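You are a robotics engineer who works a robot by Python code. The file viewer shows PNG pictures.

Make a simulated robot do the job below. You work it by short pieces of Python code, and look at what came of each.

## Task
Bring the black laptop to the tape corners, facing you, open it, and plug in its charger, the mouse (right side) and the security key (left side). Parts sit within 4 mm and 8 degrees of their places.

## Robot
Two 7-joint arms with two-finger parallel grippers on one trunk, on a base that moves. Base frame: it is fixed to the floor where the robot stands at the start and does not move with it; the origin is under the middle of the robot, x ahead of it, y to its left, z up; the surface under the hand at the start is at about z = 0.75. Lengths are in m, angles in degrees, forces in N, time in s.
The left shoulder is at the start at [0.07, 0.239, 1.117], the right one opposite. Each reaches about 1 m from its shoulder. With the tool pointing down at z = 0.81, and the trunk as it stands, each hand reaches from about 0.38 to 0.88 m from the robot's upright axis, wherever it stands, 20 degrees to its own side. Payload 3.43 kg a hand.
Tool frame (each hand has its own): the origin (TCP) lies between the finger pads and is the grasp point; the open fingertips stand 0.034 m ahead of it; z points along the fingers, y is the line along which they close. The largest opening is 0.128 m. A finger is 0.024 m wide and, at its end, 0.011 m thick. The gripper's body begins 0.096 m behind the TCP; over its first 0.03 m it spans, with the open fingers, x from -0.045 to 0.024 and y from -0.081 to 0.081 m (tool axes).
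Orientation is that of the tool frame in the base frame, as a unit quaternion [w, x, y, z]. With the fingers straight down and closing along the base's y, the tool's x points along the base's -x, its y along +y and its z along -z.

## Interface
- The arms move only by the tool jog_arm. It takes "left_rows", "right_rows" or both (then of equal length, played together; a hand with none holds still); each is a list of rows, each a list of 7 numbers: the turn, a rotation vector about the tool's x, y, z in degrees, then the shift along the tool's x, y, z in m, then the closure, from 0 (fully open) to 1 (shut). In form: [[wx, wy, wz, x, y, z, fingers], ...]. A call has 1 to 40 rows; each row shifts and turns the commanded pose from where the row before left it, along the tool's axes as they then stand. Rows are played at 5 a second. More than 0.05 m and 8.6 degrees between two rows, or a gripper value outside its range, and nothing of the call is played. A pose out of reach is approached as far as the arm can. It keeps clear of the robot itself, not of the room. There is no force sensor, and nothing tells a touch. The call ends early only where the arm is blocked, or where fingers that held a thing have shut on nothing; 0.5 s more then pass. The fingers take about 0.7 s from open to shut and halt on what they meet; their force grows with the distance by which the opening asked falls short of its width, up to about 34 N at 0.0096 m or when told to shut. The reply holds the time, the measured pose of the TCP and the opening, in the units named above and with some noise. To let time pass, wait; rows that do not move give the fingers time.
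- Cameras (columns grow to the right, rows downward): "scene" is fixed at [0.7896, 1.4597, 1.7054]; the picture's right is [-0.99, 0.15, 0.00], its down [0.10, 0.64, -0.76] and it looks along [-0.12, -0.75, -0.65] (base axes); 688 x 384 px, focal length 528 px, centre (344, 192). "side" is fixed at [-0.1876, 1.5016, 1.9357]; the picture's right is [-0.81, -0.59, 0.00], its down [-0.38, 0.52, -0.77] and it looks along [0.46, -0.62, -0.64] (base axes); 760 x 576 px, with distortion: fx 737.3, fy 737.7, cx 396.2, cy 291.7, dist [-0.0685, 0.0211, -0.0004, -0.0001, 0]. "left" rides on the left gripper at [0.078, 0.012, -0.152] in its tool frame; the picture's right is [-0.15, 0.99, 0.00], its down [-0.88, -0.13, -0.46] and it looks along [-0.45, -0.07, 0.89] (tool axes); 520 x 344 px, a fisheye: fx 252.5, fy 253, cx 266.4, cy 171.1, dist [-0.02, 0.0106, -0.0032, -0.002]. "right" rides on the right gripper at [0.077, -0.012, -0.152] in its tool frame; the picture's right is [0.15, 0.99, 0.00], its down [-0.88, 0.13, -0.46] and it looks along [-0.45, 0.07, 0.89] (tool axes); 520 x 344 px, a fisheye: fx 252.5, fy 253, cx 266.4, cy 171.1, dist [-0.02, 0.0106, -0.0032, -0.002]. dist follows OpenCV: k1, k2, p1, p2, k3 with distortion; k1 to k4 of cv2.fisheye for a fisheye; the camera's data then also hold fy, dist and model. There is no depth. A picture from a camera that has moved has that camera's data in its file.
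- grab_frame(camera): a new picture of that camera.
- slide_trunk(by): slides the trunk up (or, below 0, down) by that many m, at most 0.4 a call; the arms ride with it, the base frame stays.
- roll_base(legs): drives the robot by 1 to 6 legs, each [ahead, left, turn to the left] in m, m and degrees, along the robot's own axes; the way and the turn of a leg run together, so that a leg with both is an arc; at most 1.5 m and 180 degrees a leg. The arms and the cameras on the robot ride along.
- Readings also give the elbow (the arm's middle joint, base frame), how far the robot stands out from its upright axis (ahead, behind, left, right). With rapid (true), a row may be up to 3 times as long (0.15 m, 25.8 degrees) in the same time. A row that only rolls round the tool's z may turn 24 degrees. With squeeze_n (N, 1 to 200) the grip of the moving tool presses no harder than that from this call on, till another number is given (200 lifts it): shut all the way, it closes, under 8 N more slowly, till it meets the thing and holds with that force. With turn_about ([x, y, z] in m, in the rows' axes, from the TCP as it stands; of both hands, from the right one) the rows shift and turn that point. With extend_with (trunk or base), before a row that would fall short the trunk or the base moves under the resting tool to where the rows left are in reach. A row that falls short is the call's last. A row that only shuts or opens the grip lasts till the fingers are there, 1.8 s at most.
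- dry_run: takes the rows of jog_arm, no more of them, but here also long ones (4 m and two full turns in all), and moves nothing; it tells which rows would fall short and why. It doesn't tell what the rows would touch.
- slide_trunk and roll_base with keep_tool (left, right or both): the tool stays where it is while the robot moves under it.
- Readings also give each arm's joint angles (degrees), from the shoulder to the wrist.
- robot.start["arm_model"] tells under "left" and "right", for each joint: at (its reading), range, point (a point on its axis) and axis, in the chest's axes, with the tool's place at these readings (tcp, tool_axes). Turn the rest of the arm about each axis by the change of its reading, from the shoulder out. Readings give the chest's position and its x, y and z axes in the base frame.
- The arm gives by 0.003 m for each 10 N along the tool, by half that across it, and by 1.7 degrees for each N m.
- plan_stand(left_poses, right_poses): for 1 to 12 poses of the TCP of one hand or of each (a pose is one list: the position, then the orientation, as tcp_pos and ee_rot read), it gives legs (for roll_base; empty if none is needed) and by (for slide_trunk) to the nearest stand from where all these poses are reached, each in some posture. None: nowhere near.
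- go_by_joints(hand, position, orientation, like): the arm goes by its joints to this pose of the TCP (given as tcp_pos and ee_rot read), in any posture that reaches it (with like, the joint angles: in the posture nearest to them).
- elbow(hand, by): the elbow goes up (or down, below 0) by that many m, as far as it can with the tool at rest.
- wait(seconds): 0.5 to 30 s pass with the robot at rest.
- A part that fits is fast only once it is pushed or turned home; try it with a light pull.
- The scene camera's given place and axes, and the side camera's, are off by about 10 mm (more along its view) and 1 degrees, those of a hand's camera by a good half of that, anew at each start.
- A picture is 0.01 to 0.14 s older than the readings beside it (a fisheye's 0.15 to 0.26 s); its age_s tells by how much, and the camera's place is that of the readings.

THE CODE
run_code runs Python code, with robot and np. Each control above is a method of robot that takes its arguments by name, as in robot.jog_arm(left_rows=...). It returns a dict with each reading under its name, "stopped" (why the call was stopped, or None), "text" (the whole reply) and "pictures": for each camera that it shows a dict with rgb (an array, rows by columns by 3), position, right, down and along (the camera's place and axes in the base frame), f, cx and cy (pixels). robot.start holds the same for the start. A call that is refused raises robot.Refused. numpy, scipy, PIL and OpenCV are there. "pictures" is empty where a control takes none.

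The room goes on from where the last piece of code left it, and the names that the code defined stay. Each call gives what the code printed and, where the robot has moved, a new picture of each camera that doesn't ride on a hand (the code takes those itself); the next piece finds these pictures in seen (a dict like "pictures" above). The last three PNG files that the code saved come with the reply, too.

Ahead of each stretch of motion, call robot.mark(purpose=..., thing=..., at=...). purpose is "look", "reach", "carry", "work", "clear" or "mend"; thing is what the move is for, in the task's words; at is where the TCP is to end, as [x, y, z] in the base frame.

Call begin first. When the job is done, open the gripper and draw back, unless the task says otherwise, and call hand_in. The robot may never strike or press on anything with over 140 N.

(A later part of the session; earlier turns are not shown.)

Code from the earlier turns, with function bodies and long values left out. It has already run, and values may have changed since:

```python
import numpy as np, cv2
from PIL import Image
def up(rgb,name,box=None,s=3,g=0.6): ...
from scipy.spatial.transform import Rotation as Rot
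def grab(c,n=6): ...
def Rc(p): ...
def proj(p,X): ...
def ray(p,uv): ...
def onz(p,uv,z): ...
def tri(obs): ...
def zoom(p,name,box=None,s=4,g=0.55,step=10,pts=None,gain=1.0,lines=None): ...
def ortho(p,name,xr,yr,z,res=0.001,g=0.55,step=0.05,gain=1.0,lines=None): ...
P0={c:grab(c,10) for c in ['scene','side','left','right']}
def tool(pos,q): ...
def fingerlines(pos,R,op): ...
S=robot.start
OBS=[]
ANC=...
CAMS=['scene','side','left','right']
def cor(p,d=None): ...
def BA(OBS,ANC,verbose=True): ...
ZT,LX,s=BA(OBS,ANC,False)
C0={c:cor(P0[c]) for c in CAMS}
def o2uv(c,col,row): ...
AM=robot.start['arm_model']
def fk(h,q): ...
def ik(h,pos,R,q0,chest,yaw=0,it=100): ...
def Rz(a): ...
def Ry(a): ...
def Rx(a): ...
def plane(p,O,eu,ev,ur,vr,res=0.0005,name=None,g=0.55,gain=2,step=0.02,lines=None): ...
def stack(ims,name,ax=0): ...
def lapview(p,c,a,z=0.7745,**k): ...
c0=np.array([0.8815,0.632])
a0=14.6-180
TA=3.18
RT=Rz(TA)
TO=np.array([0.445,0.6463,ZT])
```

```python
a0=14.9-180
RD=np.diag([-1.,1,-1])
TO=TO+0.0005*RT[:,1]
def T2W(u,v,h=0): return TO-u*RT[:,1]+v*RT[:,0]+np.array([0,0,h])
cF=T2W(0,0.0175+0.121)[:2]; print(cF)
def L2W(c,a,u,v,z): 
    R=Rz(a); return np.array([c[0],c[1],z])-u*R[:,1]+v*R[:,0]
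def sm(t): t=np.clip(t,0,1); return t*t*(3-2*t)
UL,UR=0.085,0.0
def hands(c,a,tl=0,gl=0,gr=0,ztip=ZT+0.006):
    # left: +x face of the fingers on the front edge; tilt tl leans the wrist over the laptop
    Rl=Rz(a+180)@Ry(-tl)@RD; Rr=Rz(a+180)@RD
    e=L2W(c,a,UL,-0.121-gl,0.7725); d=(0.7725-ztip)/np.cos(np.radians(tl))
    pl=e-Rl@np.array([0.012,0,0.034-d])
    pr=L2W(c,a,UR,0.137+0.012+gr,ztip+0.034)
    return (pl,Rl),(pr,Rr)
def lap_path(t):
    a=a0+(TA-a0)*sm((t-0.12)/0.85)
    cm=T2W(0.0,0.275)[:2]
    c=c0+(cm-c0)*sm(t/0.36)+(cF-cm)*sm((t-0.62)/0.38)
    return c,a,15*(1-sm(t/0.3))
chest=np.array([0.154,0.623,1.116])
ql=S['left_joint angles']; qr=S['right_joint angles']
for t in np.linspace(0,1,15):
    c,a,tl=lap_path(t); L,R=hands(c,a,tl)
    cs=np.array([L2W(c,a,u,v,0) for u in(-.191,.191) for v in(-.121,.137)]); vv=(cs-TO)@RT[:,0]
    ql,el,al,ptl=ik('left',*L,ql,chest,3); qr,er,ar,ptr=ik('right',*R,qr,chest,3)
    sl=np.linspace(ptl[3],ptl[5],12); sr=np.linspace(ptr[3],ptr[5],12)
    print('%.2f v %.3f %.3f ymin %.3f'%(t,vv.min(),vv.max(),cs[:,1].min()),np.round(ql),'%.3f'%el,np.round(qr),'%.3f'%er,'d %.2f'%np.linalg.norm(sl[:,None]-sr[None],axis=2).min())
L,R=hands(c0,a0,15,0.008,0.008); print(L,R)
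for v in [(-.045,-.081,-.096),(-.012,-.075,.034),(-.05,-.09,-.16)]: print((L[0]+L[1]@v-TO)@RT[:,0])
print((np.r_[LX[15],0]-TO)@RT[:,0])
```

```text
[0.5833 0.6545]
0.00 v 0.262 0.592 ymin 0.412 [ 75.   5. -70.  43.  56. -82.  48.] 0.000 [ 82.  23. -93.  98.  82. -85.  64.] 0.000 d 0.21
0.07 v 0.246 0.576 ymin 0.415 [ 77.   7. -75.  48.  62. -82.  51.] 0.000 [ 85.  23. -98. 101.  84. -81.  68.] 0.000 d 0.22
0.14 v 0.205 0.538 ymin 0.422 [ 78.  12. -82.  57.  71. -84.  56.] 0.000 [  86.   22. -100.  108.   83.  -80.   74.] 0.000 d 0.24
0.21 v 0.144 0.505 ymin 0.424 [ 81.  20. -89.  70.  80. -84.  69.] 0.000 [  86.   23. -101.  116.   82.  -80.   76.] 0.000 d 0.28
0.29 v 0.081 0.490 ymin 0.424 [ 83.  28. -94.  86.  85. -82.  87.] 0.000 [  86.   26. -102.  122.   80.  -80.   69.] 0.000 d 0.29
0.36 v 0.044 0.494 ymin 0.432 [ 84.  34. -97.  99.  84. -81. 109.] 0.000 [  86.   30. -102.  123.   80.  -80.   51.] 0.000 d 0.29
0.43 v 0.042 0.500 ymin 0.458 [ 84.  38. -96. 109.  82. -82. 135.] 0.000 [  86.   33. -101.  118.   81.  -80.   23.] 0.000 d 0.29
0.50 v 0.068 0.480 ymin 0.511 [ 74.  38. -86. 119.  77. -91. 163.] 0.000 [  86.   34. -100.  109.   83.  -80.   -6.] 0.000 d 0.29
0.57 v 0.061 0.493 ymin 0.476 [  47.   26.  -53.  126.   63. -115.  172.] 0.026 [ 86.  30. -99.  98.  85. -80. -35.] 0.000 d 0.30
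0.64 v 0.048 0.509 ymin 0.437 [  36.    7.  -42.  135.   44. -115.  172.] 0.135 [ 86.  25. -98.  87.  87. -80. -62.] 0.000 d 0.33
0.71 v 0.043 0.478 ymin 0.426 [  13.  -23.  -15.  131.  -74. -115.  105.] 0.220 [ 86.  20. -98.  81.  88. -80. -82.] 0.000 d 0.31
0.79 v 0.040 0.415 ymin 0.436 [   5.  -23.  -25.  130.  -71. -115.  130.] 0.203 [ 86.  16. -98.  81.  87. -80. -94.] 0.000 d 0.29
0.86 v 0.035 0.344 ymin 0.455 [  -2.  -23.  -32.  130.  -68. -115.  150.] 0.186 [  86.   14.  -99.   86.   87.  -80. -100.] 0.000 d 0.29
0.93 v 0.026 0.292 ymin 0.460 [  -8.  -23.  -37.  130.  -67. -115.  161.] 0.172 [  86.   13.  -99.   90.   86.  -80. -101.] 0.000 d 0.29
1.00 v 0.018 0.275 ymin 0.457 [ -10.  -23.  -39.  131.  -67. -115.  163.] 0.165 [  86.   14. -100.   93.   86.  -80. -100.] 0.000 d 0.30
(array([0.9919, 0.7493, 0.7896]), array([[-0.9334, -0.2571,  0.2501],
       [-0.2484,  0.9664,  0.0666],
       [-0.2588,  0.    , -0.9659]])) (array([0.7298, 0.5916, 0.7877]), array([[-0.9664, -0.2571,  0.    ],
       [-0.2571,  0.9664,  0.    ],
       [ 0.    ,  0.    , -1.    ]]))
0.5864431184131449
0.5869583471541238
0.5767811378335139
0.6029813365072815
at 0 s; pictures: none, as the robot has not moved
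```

```python
UL,UR=0.09,0.01
def hands(c,a,tl=0,gl=0,gr=0,ztip=ZT+0.006):
    Rl=Rz(a)@Ry(tl)@RD; Rr=Rz(a+180)@RD
    e=L2W(c,a,UL,-0.121-gl,0.7730); d=(0.7730-ztip)/np.cos(np.radians(tl))
    pl=e-Rl@np.array([-0.012,0,0.034-d])
    pr=L2W(c,a,UR,0.137+0.012+gr,ztip+0.034)
    return (pl,Rl),(pr,Rr)
def lap_path(t):
    a=a0+(TA-a0)*sm((t-0.12)/0.85)
    cm=T2W(0.0,0.275)[:2]
    c=c0+(cm-c0)*sm(t/0.36)+(cF-cm)*sm((t-0.62)/0.38)
    return c,a,22*(1-sm(t/0.3))
ql=[75,5,-70,43,56,-82,-130]; qr=S['right_joint angles']; worst=0
for t in np.linspace(0,1,15):
    c,a,tl=lap_path(t); L,R=hands(c,a,tl)
    ql,el,al,ptl=ik('left',*L,ql,chest,3); qr,er,ar,ptr=ik('right',*R,qr,chest,3); worst=max(worst,el,er)
    sl=np.linspace(ptl[3],ptl[5],12); sr=np.linspace(ptr[3],ptr[5],12)
    print('%.2f'%t,np.round(ql),'%.3f'%el,np.round(qr),'%.3f'%er,'d %.2f'%np.linalg.norm(sl[:,None]-sr[None],axis=2).min(),'cam v %.3f'%((L[0]+L[1]@[.105,.03,-.165]-TO)@RT[:,0]))
from scipy.spatial.transform import Slerp
CMD={}; GR={'left':0.,'right':0.}; LAST={}
def meas(r,h): return tool(r[h+'_tcp_pos'],r[h+'_ee_rot'])
def note(r,reset=False):
    global LAST
    LAST=r
    for h in('left','right'):
        p,R=meas(r,h)
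        if reset is True or reset==h: CMD[h]=(p,R)
        print(h,p,'err mm',np.round((p-CMD[h][0])*1000,1),'deg',np.round(np.degrees(Rot.from_matrix(R@CMD[h][1].T).as_rotvec()),2),'open',r[h+'_opening'],np.round(r[h+'_joint angles']))
    print('t',r['time_s'],'stopped',r['stopped'],'base',r['robot x, y, heading'],'chest',r['chest position'])
    if r['stopped']: print(r['text'])
def torows(h,poses):
    p,R=CMD[h]; rows=[]
    for q in poses:
        g=q[2] if len(q)>2 else GR[h]
        rows.append([float(x) for x in np.r_[np.degrees(Rot.from_matrix(R.T@q[1]).as_rotvec()),R.T@(q[0]-p),g]]); p,R=q[0],q[1]
    return rows
if worst<0.002:
    robot.mark(purpose='reach',thing='black laptop',at=[0.99,0.75,0.79])
    r=robot.roll_base(legs=[[0.165,0.615,3.2]]); note(r,True); print(r['text'])
```

```text
0.00 [  76.   10.  -79.   55.   56.  -77. -122.] 0.000 [ 82.  22. -94.  98.  82. -85.  65.] 0.000 d 0.20 cam v 0.582
0.07 [  78.   12.  -84.   57.   62.  -77. -120.] 0.000 [ 85.  21. -98. 101.  84. -81.  68.] 0.000 d 0.21 cam v 0.577
0.14 [  81.   15.  -88.   63.   72.  -80. -119.] 0.000 [  86.   21. -100.  108.   83.  -80.   75.] 0.000 d 0.23 cam v 0.561
0.21 [  83.   21.  -92.   73.   81.  -82. -110.] 0.000 [  86.   22. -101.  116.   82.  -80.   77.] 0.000 d 0.27 cam v 0.528
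0.29 [ 84.  29. -95.  86.  85. -82. -93.] 0.000 [  87.   24. -102.  122.   80.  -80.   70.] 0.000 d 0.29 cam v 0.473
0.36 [ 85.  35. -97. 100.  84. -81. -70.] 0.000 [  87.   29. -102.  124.   80.  -80.   52.] 0.000 d 0.29 cam v 0.406
0.43 [ 85.  38. -98. 110.  82. -81. -45.] 0.000 [  86.   33. -101.  119.   81.  -80.   25.] 0.000 d 0.29 cam v 0.333
0.50 [ 85.  38. -99. 120.  80. -81. -15.] 0.000 [  86.   34. -100.  111.   83.  -80.   -5.] 0.000 d 0.29 cam v 0.246
0.57 [  85.   34. -100.  127.   79.  -82.   18.] 0.000 [ 86.  31. -99. 100.  85. -80. -34.] 0.000 d 0.29 cam v 0.160
0.64 [  85.   26. -102.  129.   78.  -82.   48.] 0.000 [ 86.  26. -98.  89.  87. -80. -61.] 0.000 d 0.29 cam v 0.090
0.71 [  86.   17. -103.  129.   78.  -81.   76.] 0.000 [ 86.  21. -98.  83.  87. -80. -81.] 0.000 d 0.29 cam v 0.027
0.79 [  86.    9. -103.  128.   78.  -81.  100.] 0.000 [ 86.  18. -98.  83.  87. -80. -94.] 0.000 d 0.27 cam v -0.024
0.86 [  86.    3. -103.  127.   78.  -82.  117.] 0.000 [  86.   16.  -99.   87.   87.  -80. -100.] 0.000 d 0.23 cam v -0.062
0.93 [  85.   -0. -103.  127.   78.  -83.  128.] 0.000 [  86.   15.  -99.   91.   86.  -80. -102.] 0.000 d 0.20 cam v -0.088
1.00 [  84.   -2. -103.  128.   78.  -84.  131.] 0.000 [  86.   15. -100.   94.   86.  -80. -101.] 0.000 d 0.19 cam v -0.099
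left [0.4983 1.1015 1.0253] err mm [0. 0. 0.] deg [0. 0. 0.] open 0.1283 [  68.   83.  -38.  127.  107. -115.   47.]
right [0.7333 0.737  1.0663] err mm [0. 0. 0.] deg [0. 0. 0.] open 0.1279 [  94.   -1.  -65.   77.   88. -115.   78.]
t 4.0 stopped None base [0.1465, 0.6108, 3.3] chest [0.1478, 0.6173, 1.1169]
time_s: 4.0
left_tcp_pos: [0.4983, 1.1015, 1.0253]
left_ee_rot: [-0.002, -0.03, 1.0, -0.001]
left_opening: 0.1283
left_joint angles: [67.8, 82.8, -38.2, 126.9, 106.6, -115.1, 46.6]
left_elbow: [0.2521, 1.2812, 1.1115]
right_tcp_pos: [0.7333, 0.737, 1.0663]
right_ee_rot: [-0.001, -0.029, 1.0, -0.003]
right_opening: 0.1279
right_joint angles: [94.2, -0.6, -64.9, 76.7, 88.2, -115.3, 77.8]
right_elbow: [0.6504, 0.4367, 1.164]
trunk travel left (down, up): [-0.597, 0.343]
robot x, y, heading: [0.1465, 0.6108, 3.3]
stands out: [0.644, 0.299, 0.743, 0.305]
chest position: [0.1478, 0.6173, 1.1169]
chest axes: [[0.9983, 0.0577, -0.0036], [-0.0577, 0.9983, -0.0027], [0.0035, 0.0029, 1.0]]
at 4 s; pictures: scene, side
```

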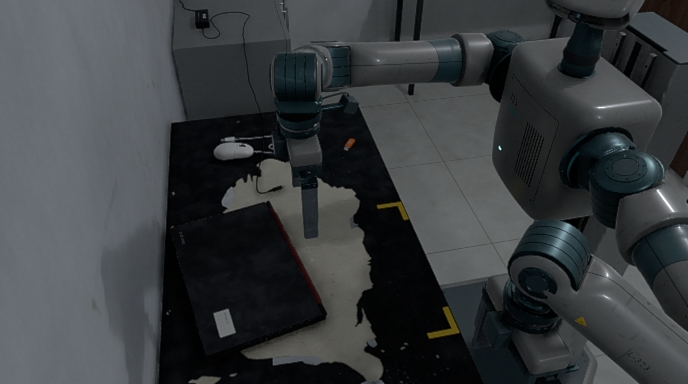

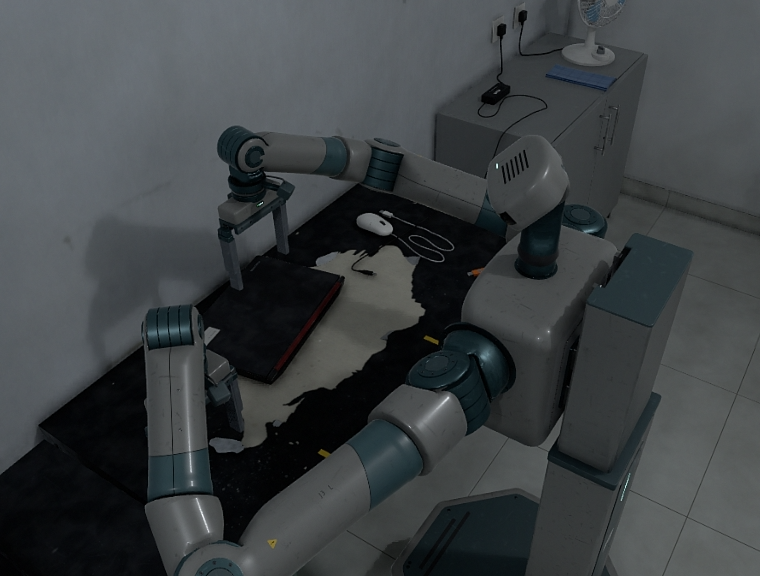

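```python
def snap(cs=CAMS,n=6):
    d={c:grab(c,n) for c in cs}
    for c in d: d[c]['read']=LAST
    return d
def FLnow(r=None):
    r=r or LAST
    return fingerlines(*meas(r,'left'),r['left_opening'])+fingerlines(*meas(r,'right'),r['right_opening'])
P1=snap()
zoom(cor(P1['right']),'a.png',s=2.5,step=20,gain=1.5)
zoom(cor(P1['scene']),'b.png',(270,130,350,260),s=6,lines=FLnow()); A=np.array(Image.open('b.png'))
zoom(cor(P1['side']),'b.png',(200,190,310,450),s=6,lines=FLnow()); B=np.array(Image.open('b.png'))
stack([A,B[:780],B[780:]],'b.png',1)
zoom(cor(P1['left']),'c.png',s=2.5,step=20,gain=1.5)
```

```text
at 4 s; pictures: a.png, b.png, c.png
```

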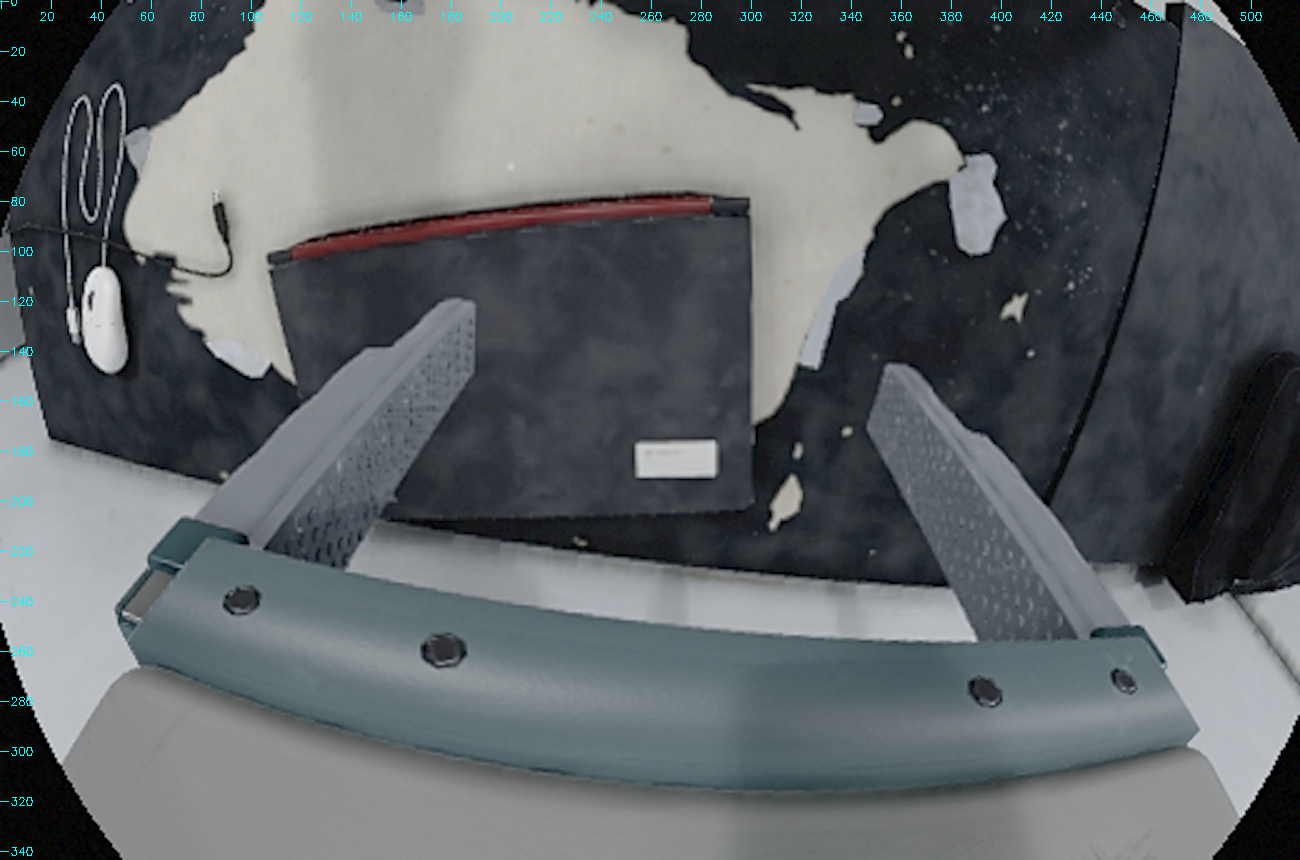

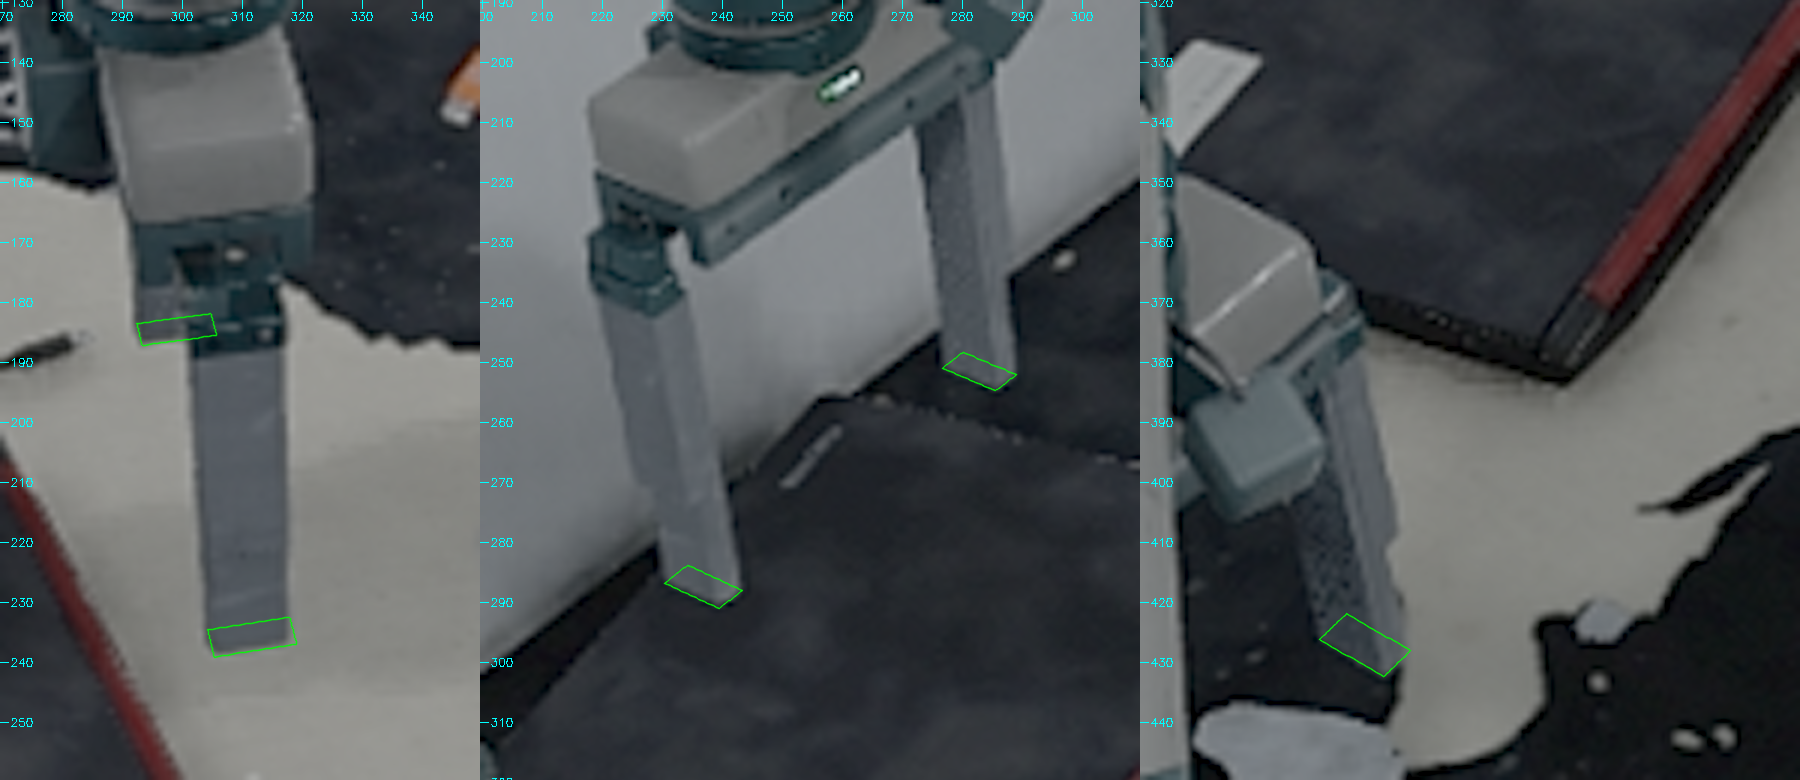

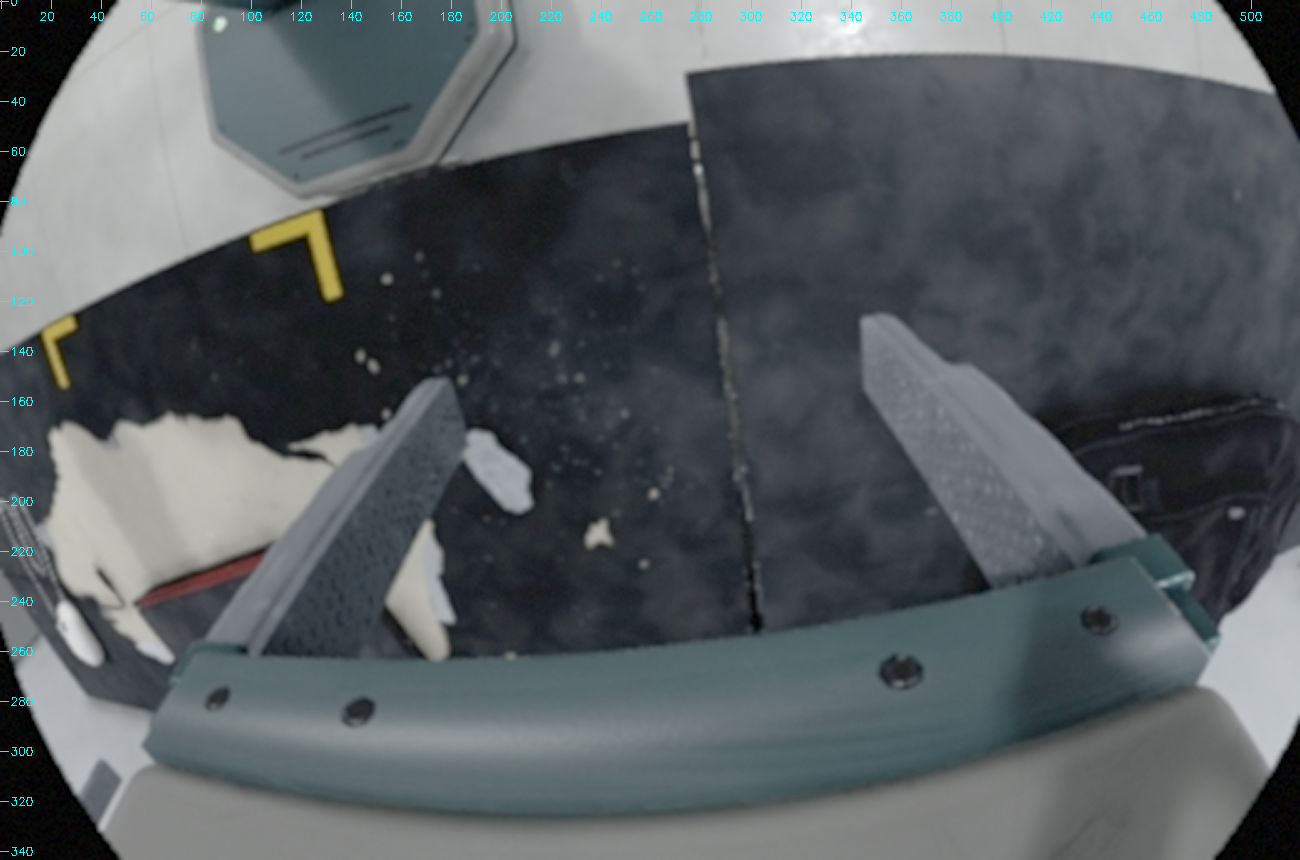

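```python
def patch(p,xy,z,h=0.02,res=0.0005):
    g=np.arange(-h,h+res/2,res); X,Y=np.meshgrid(xy[0]+g,xy[1]+g,indexing='ij')
    uv=proj(p,np.stack([X.ravel(),Y.ravel(),np.full(X.size,z)],1)).reshape(X.shape+(2,)).astype(np.float32)
    H,W=p['rgb'].shape[:2]
    if uv.min()<1 or uv[...,0].max()>W-2 or uv[...,1].max()>H-2: return None
    im=cv2.remap(p['rgb'].mean(2).astype(np.float32),uv[...,0],uv[...,1],cv2.INTER_CUBIC)
    return cv2.GaussianBlur(im,(0,0),0.0012/res)
REF=[]
for p in (cor(P0['side']),cor(P0['right']),cor(P1['right'])):
    raw=ortho(p,None,(0.4,1.1),(-0.1,1.15),ZT).mean(2).astype(np.float32)
    for c_,r_ in cv2.goodFeaturesToTrack(cv2.GaussianBlur(raw,(0,0),1.5),200,0.01,22,blockSize=15)[:,0]:
        xy=np.array([1.1-r_*.001,1.15-c_*.001]); v=(np.r_[xy,0]-TO)@RT[:,0]
        l=Rz(a0).T@np.r_[xy-c0,0]
        if v<0.025 or v>0.58 or (abs(l[1])<0.245 and -0.175<l[0]<0.175) or xy[1]<0.24 and not(xy[1]<0.02 and xy[1]>-0.02 and abs(xy[0]-.88)<.02) or np.linalg.norm(xy-[0.79,0.33])<0.06: continue
        if any(np.linalg.norm(xy-q[0])<0.02 for q in REF): continue
        t=patch(p,xy,ZT,0.016)
        if t is None: continue
        # confirm in another camera
        ok=0
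        for q in [C0['scene'],C0['side'],C0['left'],C0['right'],cor(P1['right']),cor(P1['left'])]:
            b=patch(q,xy,ZT,0.02)
            if b is not None and cv2.matchTemplate(b,t,cv2.TM_CCOEFF_NORMED).max()>0.95: ok+=1
        if ok>=3: REF.append((xy,t))
print(len(REF))
def match(p0,thr=0.95,sr=0.007):
    p=cor(p0); out=[]; offs=[]
    for i,(xy,t) in enumerate(REF):
        b=patch(p,xy,ZT,0.016+sr)
        if b is None: continue
        m=cv2.matchTemplate(b,t,cv2.TM_CCOEFF_NORMED); r_,c_=np.unravel_index(m.argmax(),m.shape)
        if m.max()<thr or min(r_,c_)<1 or max(r_,c_)>m.shape[0]-2: continue
        n=m[r_-1:r_+2,c_-1:c_+2]; g=np.array([n[2,1]-n[0,1],n[1,2]-n[1,0]])/2; hxy=(n[2,2]+n[0,0]-n[0,2]-n[2,0])/4
        Hs=np.array([[n[2,1]+n[0,1]-2*n[1,1],hxy],[hxy,n[1,2]+n[1,0]-2*n[1,1]]])
        if np.linalg.eigvalsh(-Hs).min()<0.0008: continue
        d=(np.array([r_,c_])-np.linalg.solve(Hs,g)-(m.shape[0]-1)/2)*0.0005
        X=np.r_[xy+d,ZT]; dist=np.linalg.norm(X-p['position'])
        out.append((p0,'a%d'%i,proj(p,X)[0],max(0.4,0.0007*p['f']/dist))); offs.append(d)
    if offs: print(p0['name'],len(out),'mean off mm',np.mean(offs,0)*1000,'sd',np.std(offs,0)*1000)
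    return out
OB2=[(a,b,c,1.2) for a,b,c,d in OBS]
for p in list(P0.values())+[P1['left'],P1['right']]: OB2+=match(p)
pl,Rl=meas(LAST,'left'); pr,Rr=meas(LAST,'right')
ANC+=[(P0['scene'],pr+Rr@[0,0.075,.034],(311.4,237.6),0.6),(P0['side'],pr+Rr@[0.012,0.075,.034],(239.5,290.3),0.7),(P0['side'],pr+Rr@[-0.012,0.075,.034],(230.2,286.5),0.7),(P0['side'],pr+Rr@[-0.012,-0.064,.034],(276.8,250.8),0.7),(P0['side'],pl+Rl@[-0.012,-0.064,.034],(229.8,426),0.8),(P1['right'],pr+Rr@[-0.012,-0.064,.034],(189.4,148.6),1.2)]
ZT,LX,s=BA(OB2,ANC)
stack([lapview(cor(p),c0,a0)[1] for p in(P0['scene'],P1['right'])],'a.png')
def curve(P,Rs,n,g=None,ease=True):
    # Bezier through control points P; rotation by slerp over Rs
    from scipy.special import comb
    P=np.array(P,float); k=len(P)-1; sl=Slerp(np.linspace(0,1,len(Rs)),Rot.from_matrix(np.array(Rs))); out=[]
    for i in range(1,n+1):
        t=i/n
        if ease: t=0.35*t+0.65*sm(t)
        p=sum(comb(k,j)*t**j*(1-t)**(k-j)*P[j] for j in range(k+1)); q=[p,sl(t).as_matrix()]
        if g is not None: q.append(float(g[0]+(g[1]-g[0])*min(1,1.5*i/n)))
        out.append(tuple(q))
    return out
def dry(left=None,right=None):
    k={}
    if left: k['left_rows']=torows('left',left)
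    if right: k['right_rows']=torows('right',right)
    for h,v in k.items(): v=np.array(v); print(h,len(v),'max deg',np.linalg.norm(v[:,:3],axis=1).max().round(2),'max m',np.linalg.norm(v[:,3:6],axis=1).max().round(4))
    print(robot.dry_run(**k)['text'])
def play(left=None,right=None,**kw):
    k={}
    if left: k['left_rows']=torows('left',left)
    if right: k['right_rows']=torows('right',right)
    r=robot.jog_arm(**k,**kw)
    for h,v in (('left',left),('right',right)):
        if v: CMD[h]=(v[-1][0],v[-1][1]); GR[h]=k[h+'_rows'][-1][6]
    note(r); return r
L,R=hands(c0,a0,22,0.008,0.008,ZT+0.05)
pl,Rl=CMD['left']; pr,Rr=CMD['right']
AL=curve([pl,[0.85,1.0,0.98],L[0]+[-0.03,0.03,0.08],L[0]],[Rl,Rz(-80)@RD,L[1]],28)
AR=curve([pr,R[0]+[-0.02,0,0.1],R[0]],[Rr,R[1]],28)
dry(AL,AR)
TL,TR=zip(*[hands(*lap_path(t)) for t in np.linspace(0,1,24)])
dry(AL[1::2]+list(TL),AR[1::2]+list(TR))
```

```text
55
scene 25 mean off mm [-0.8115 -0.4469] sd [1.0872 1.0358]
side 36 mean off mm [ 0.1008 -0.1766] sd [0.4728 0.5789]
left 7 mean off mm [ 0.0571 -1.0872] sd [0.9442 0.6228]
right 17 mean off mm [-0.0688 -0.25  ] sd [0.2256 1.1348]
left 13 mean off mm [-2.0649  1.297 ] sd [0.9775 1.5102]
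right 21 mean off mm [-0.688  2.299] sd [0.7933 1.0683]
scene [-0.5661  0.5009 -0.2472] [0.0075 0.0023 0.0223]
side [ 0.1282 -0.3593 -0.2447] [-0.0069  0.0018 -0.0098]
left [0.4965 0.1027 0.1332] [ 0.0036 -0.0005  0.0091]
right [-0.6291 -0.1748 -0.4734] [-0.0048  0.0033  0.0081]
z 0.7478043004682731 +- 0.0007049496980499357 rms 0.42719040383814944 max 2.051238921687286
left_rows 28 max deg 8.26 max m 0.0351
right_rows 28 max deg 0.55 max m 0.0138
every row is in reach
left_rows 38 max deg 16.45 max m 0.0701
right_rows 38 max deg 12.9 max m 0.0449
every row is in reach
at 4 s; pictures: scene, side, a.png
```

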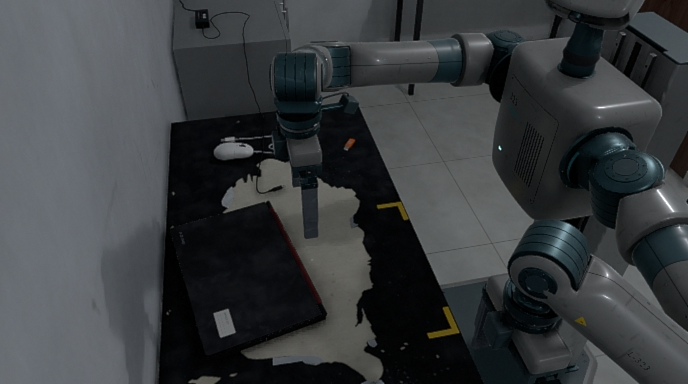

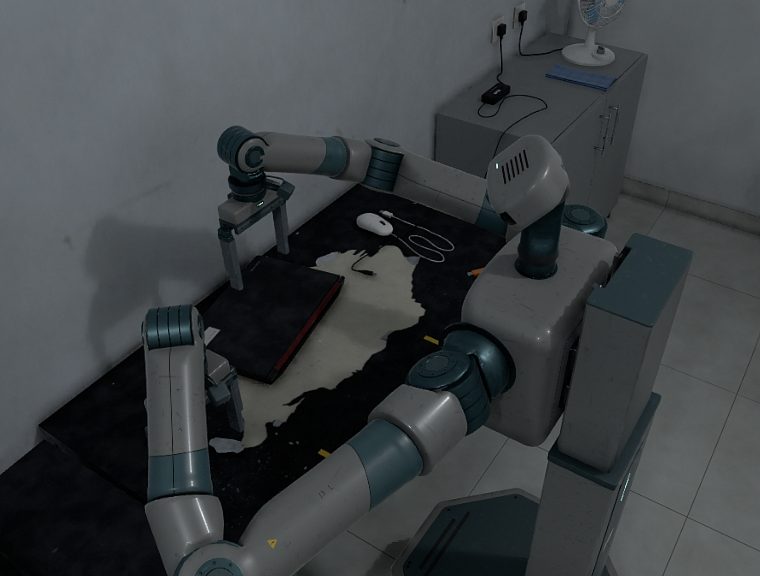

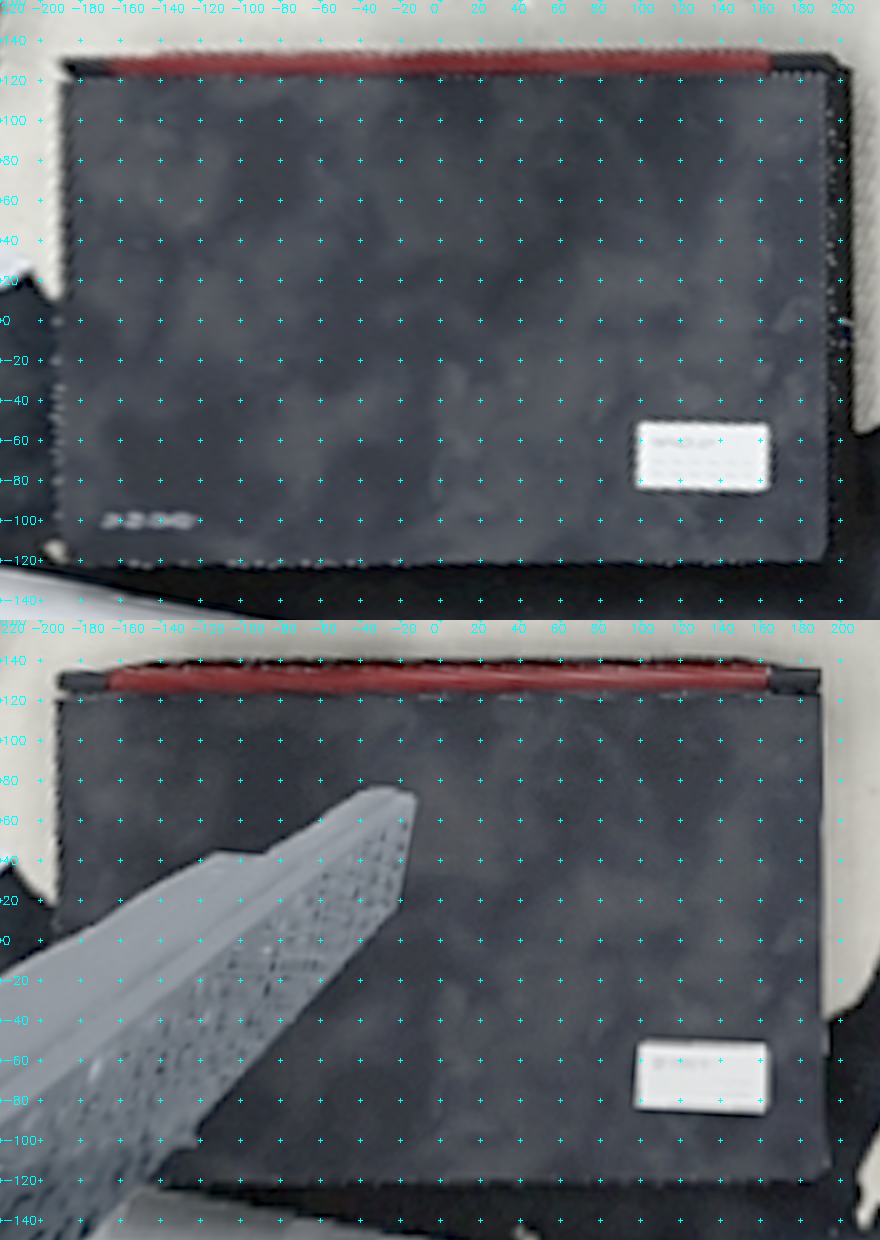

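```python
c0=c0-0.001*Rz(a0)[:2,1]; a0=14.8-180
BODY=np.array([(x,y,z) for x in(-.045,.024) for y in(-.085,.085) for z in(-.096,-.17)]+[(.105,y,-.165) for y in(-.035,.035)]+[(x,y,.034) for x in(-.012,.012) for y in(-.075,.075)])
mv=max(((q[0]+BODY@q[1].T-TO)@RT[:,0]).max() for q in AL); print(mv)
if mv<0.598:
    robot.mark(purpose='reach',thing='black laptop',at=[float(x) for x in hands(c0,a0,22)[0][0]])
    r=play(AL,AR)
    P2=snap()
    def lapbox(c,a,z=0.7745): return [[L2W(c,a,u,v,z) for u,v in[(-.191,-.121),(.191,-.121),(.191,.123),(-.191,.123),(-.191,-.121)]]]
    zoom(cor(P2['left']),'a.png',s=2.5,step=20,gain=1.8,lines=lapbox(c0,a0))
    zoom(cor(P2['right']),'b.png',s=2.5,step=20,gain=1.5,lines=lapbox(c0,a0))
```

```text
0.5776228564163814
left [0.9705 0.7499 0.8363] err mm [-1.3  0.7  2.5] deg [ 0.03 -0.1   0.09] open 0.1283 [  85.   12.  -90.   61.   66.  -76. -117.]
right [0.7276 0.6011 0.8328] err mm [ 0.4 -0.2  1. ] deg [ 0.34  0.04 -0.31] open 0.1279 [ 84.  22. -89. 101.  84. -89.  67.]
t 10.9 stopped None base [0.1465, 0.6108, 3.3] chest [0.1499, 0.6142, 1.1208]
at 11 s; pictures: scene, side, a.png, b.png
```

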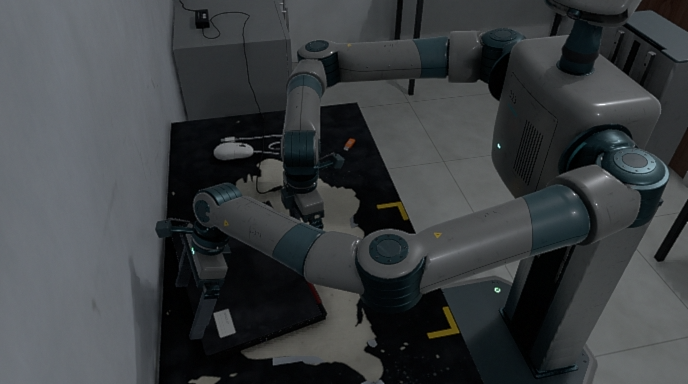

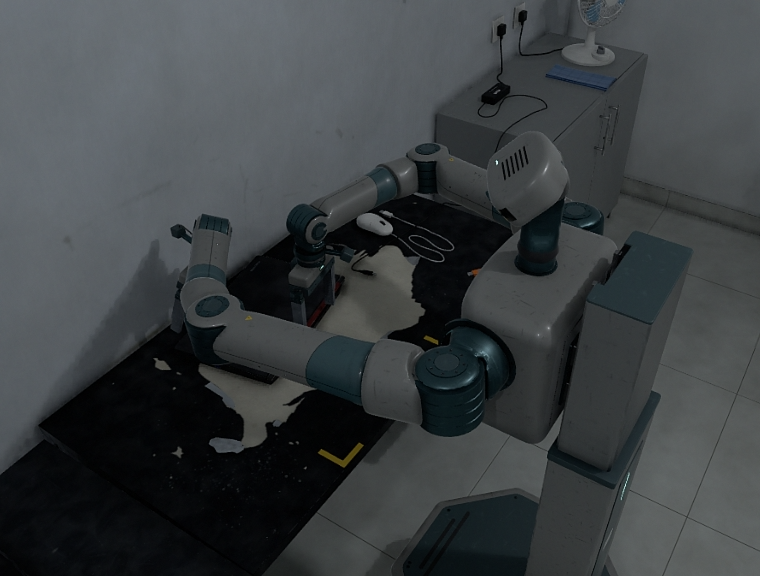

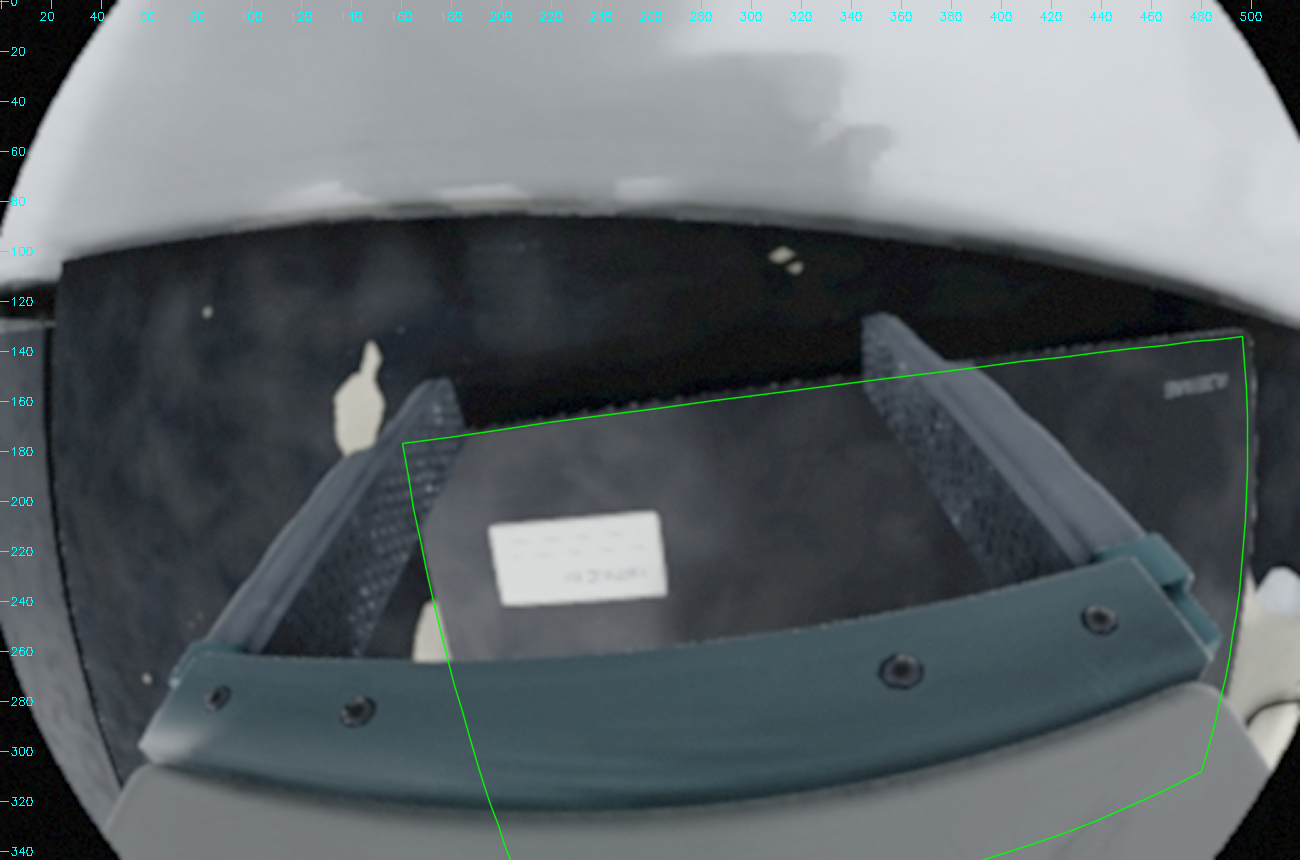

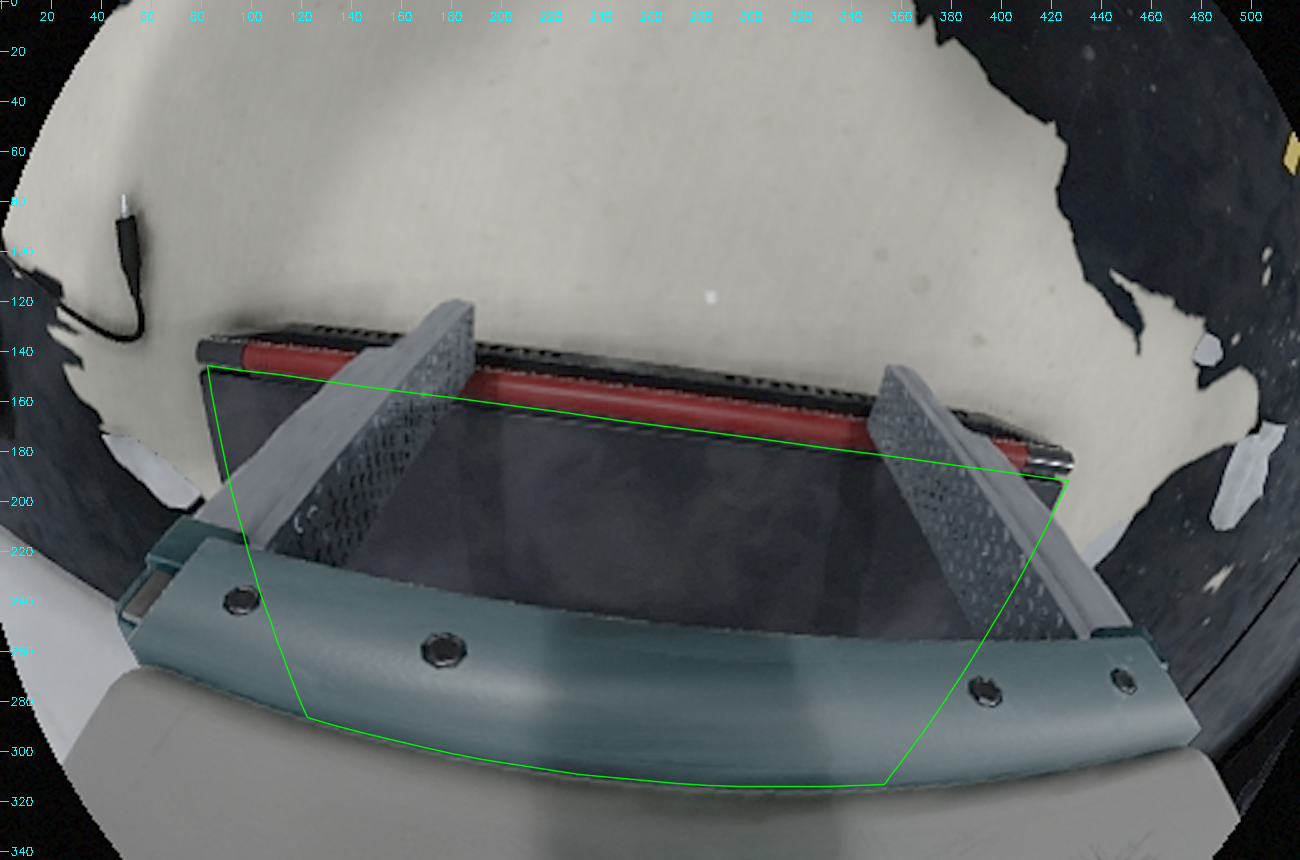

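```python
OB2+=match(P2['left'])+match(P2['right'])
seq=[hands(c0,a0,22,0.008,0.008,ZT+z) for z in(0.04,0.027,0.015,0.008)]+[hands(c0,a0,22,g,g,ZT+0.006) for g in(0.005,0.002,0,-0.002,-0.003)]
TL,TR=map(list,zip(*seq))
r=play(TL,TR)
P3=snap()
zoom(cor(P3['left']),'a.png',s=2.5,step=20,gain=1.8,lines=lapbox(c0,a0))
zoom(cor(P3['right']),'b.png',s=2.5,step=20,gain=1.5,lines=lapbox(c0,a0))
```

```text
right 16 mean off mm [ 1.4647 -0.2336] sd [1.8083 3.1225]
left [0.9814 0.7531 0.7922] err mm [3.1 1.4 2.4] deg [ 0.08 -0.68  0.3 ] open 0.1283 [  82.   11.  -91.   56.   64.  -71. -118.]
right [0.7327 0.6025 0.7887] err mm [-4.8 -2.8  0.9] deg [0.24 0.84 0.26] open 0.1278 [ 80.  21. -91.  97.  81. -87.  65.]
t 13.1 stopped None base [0.1466, 0.6108, 3.3] chest [0.1504, 0.6139, 1.1208]
at 13 s; pictures: scene, side, a.png, b.png
```

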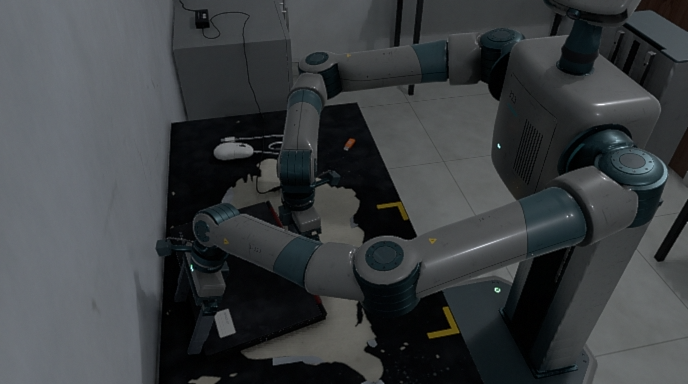

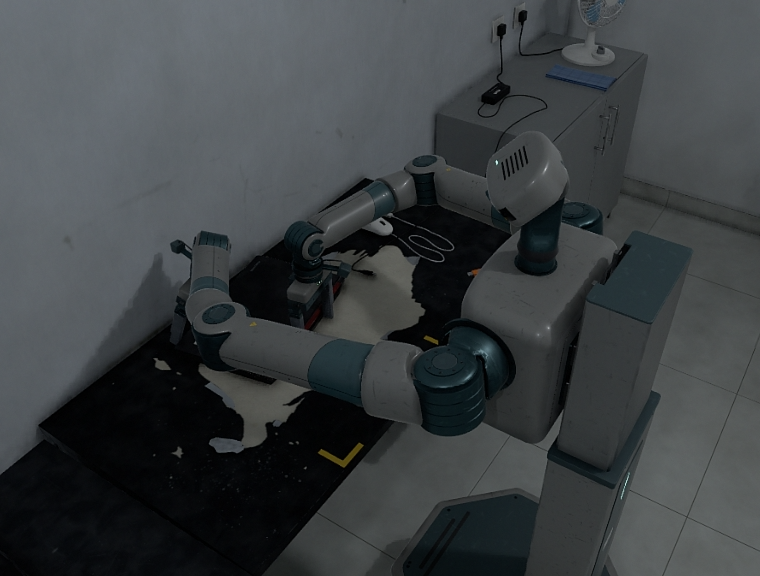

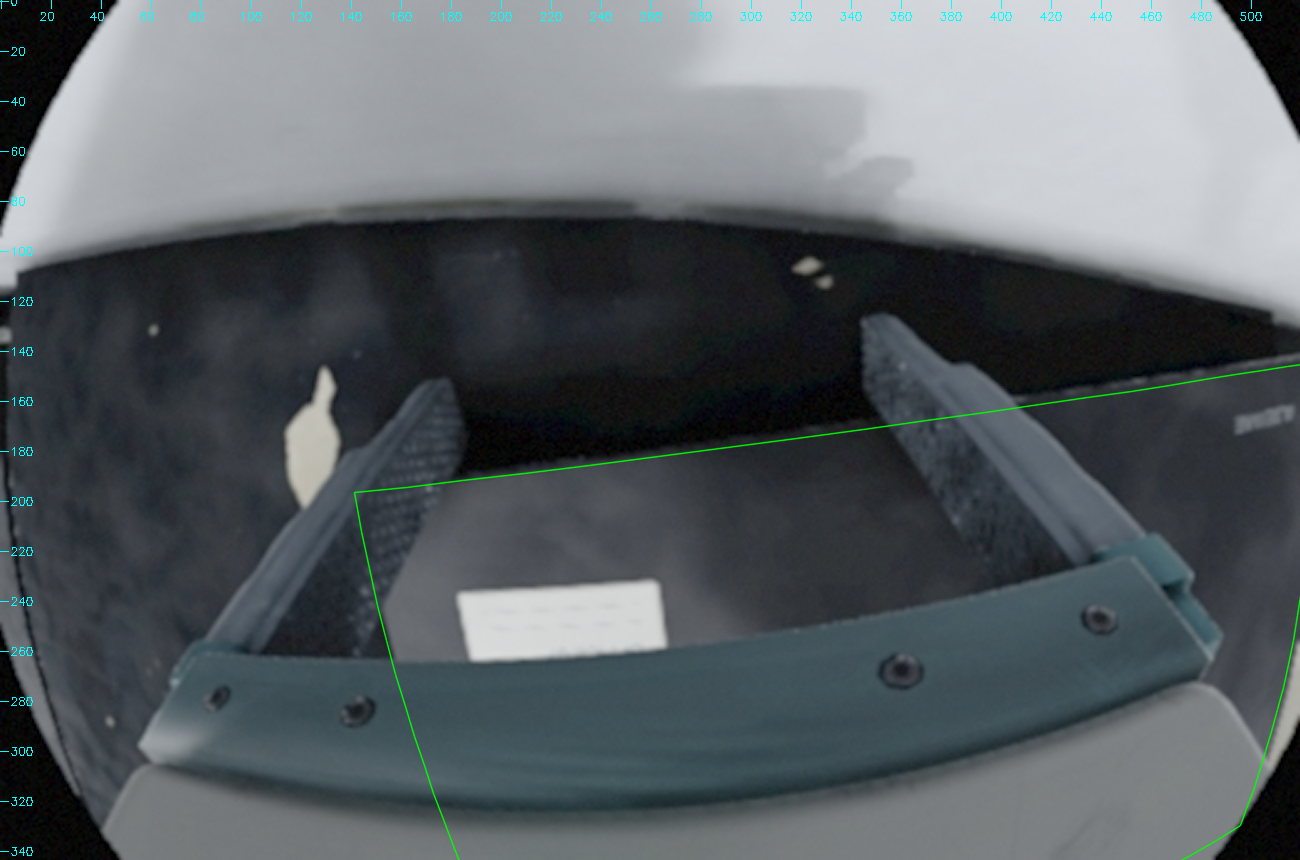

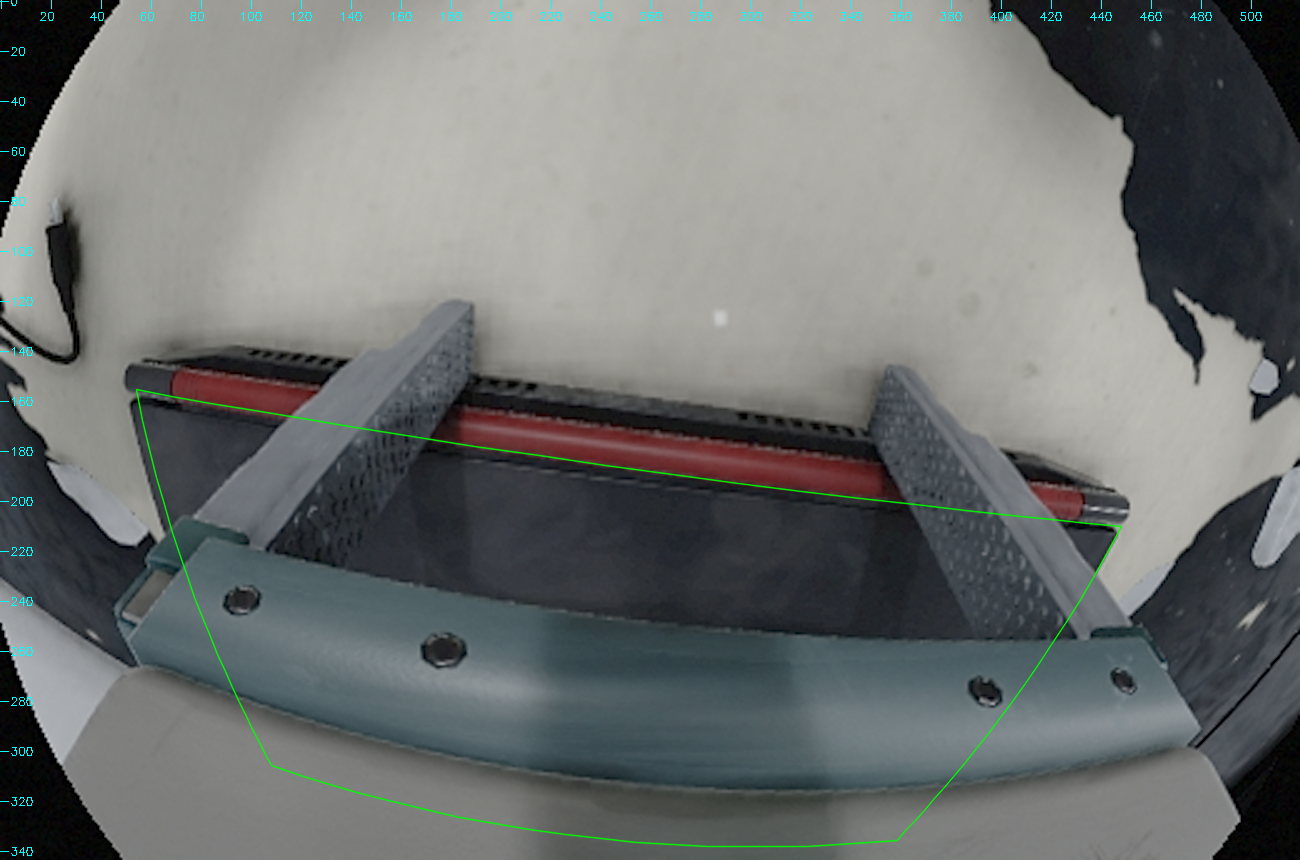

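```python
robot.mark(purpose='carry',thing='black laptop',at=[float(x) for x in hands(cF,TA,0)[0][0]])
seq=[hands(*lap_path(t),-0.003,-0.003) for t in np.linspace(0,0.36,19)[1:]]
TL,TR=map(list,zip(*seq))
r=play(TL,TR)
c,a,_=lap_path(0.36)
P4=snap(n=3)
zoom(cor(P4['left']),'a.png',s=2,step=20,gain=1.8,lines=lapbox(c,a))
zoom(cor(P4['right']),'b.png',s=2,step=20,gain=1.5,lines=lapbox(c,a))
zoom(cor(P4['scene']),'c.png',(150,130,480,384),s=3,step=20,gain=1.5,lines=lapbox(c,a))
```

```text
left [0.7431 0.8236 0.791 ] err mm [2.1 4.9 3.3] deg [-0.06 -1.28  2.41] open 0.1283 [ 78.  36. -86. 101.  78. -88. -69.]
right [0.6083 0.5591 0.7875] err mm [-5.2 -2.1 -0.2] deg [-0.11  0.83 -1.85] open 0.1271 [ 81.  29. -95. 123.  79. -86.  52.]
t 17.6 stopped None base [0.1464, 0.6108, 3.3] chest [0.1483, 0.6139, 1.1189]
at 18 s; pictures: scene, side, a.png, b.png, c.png
```

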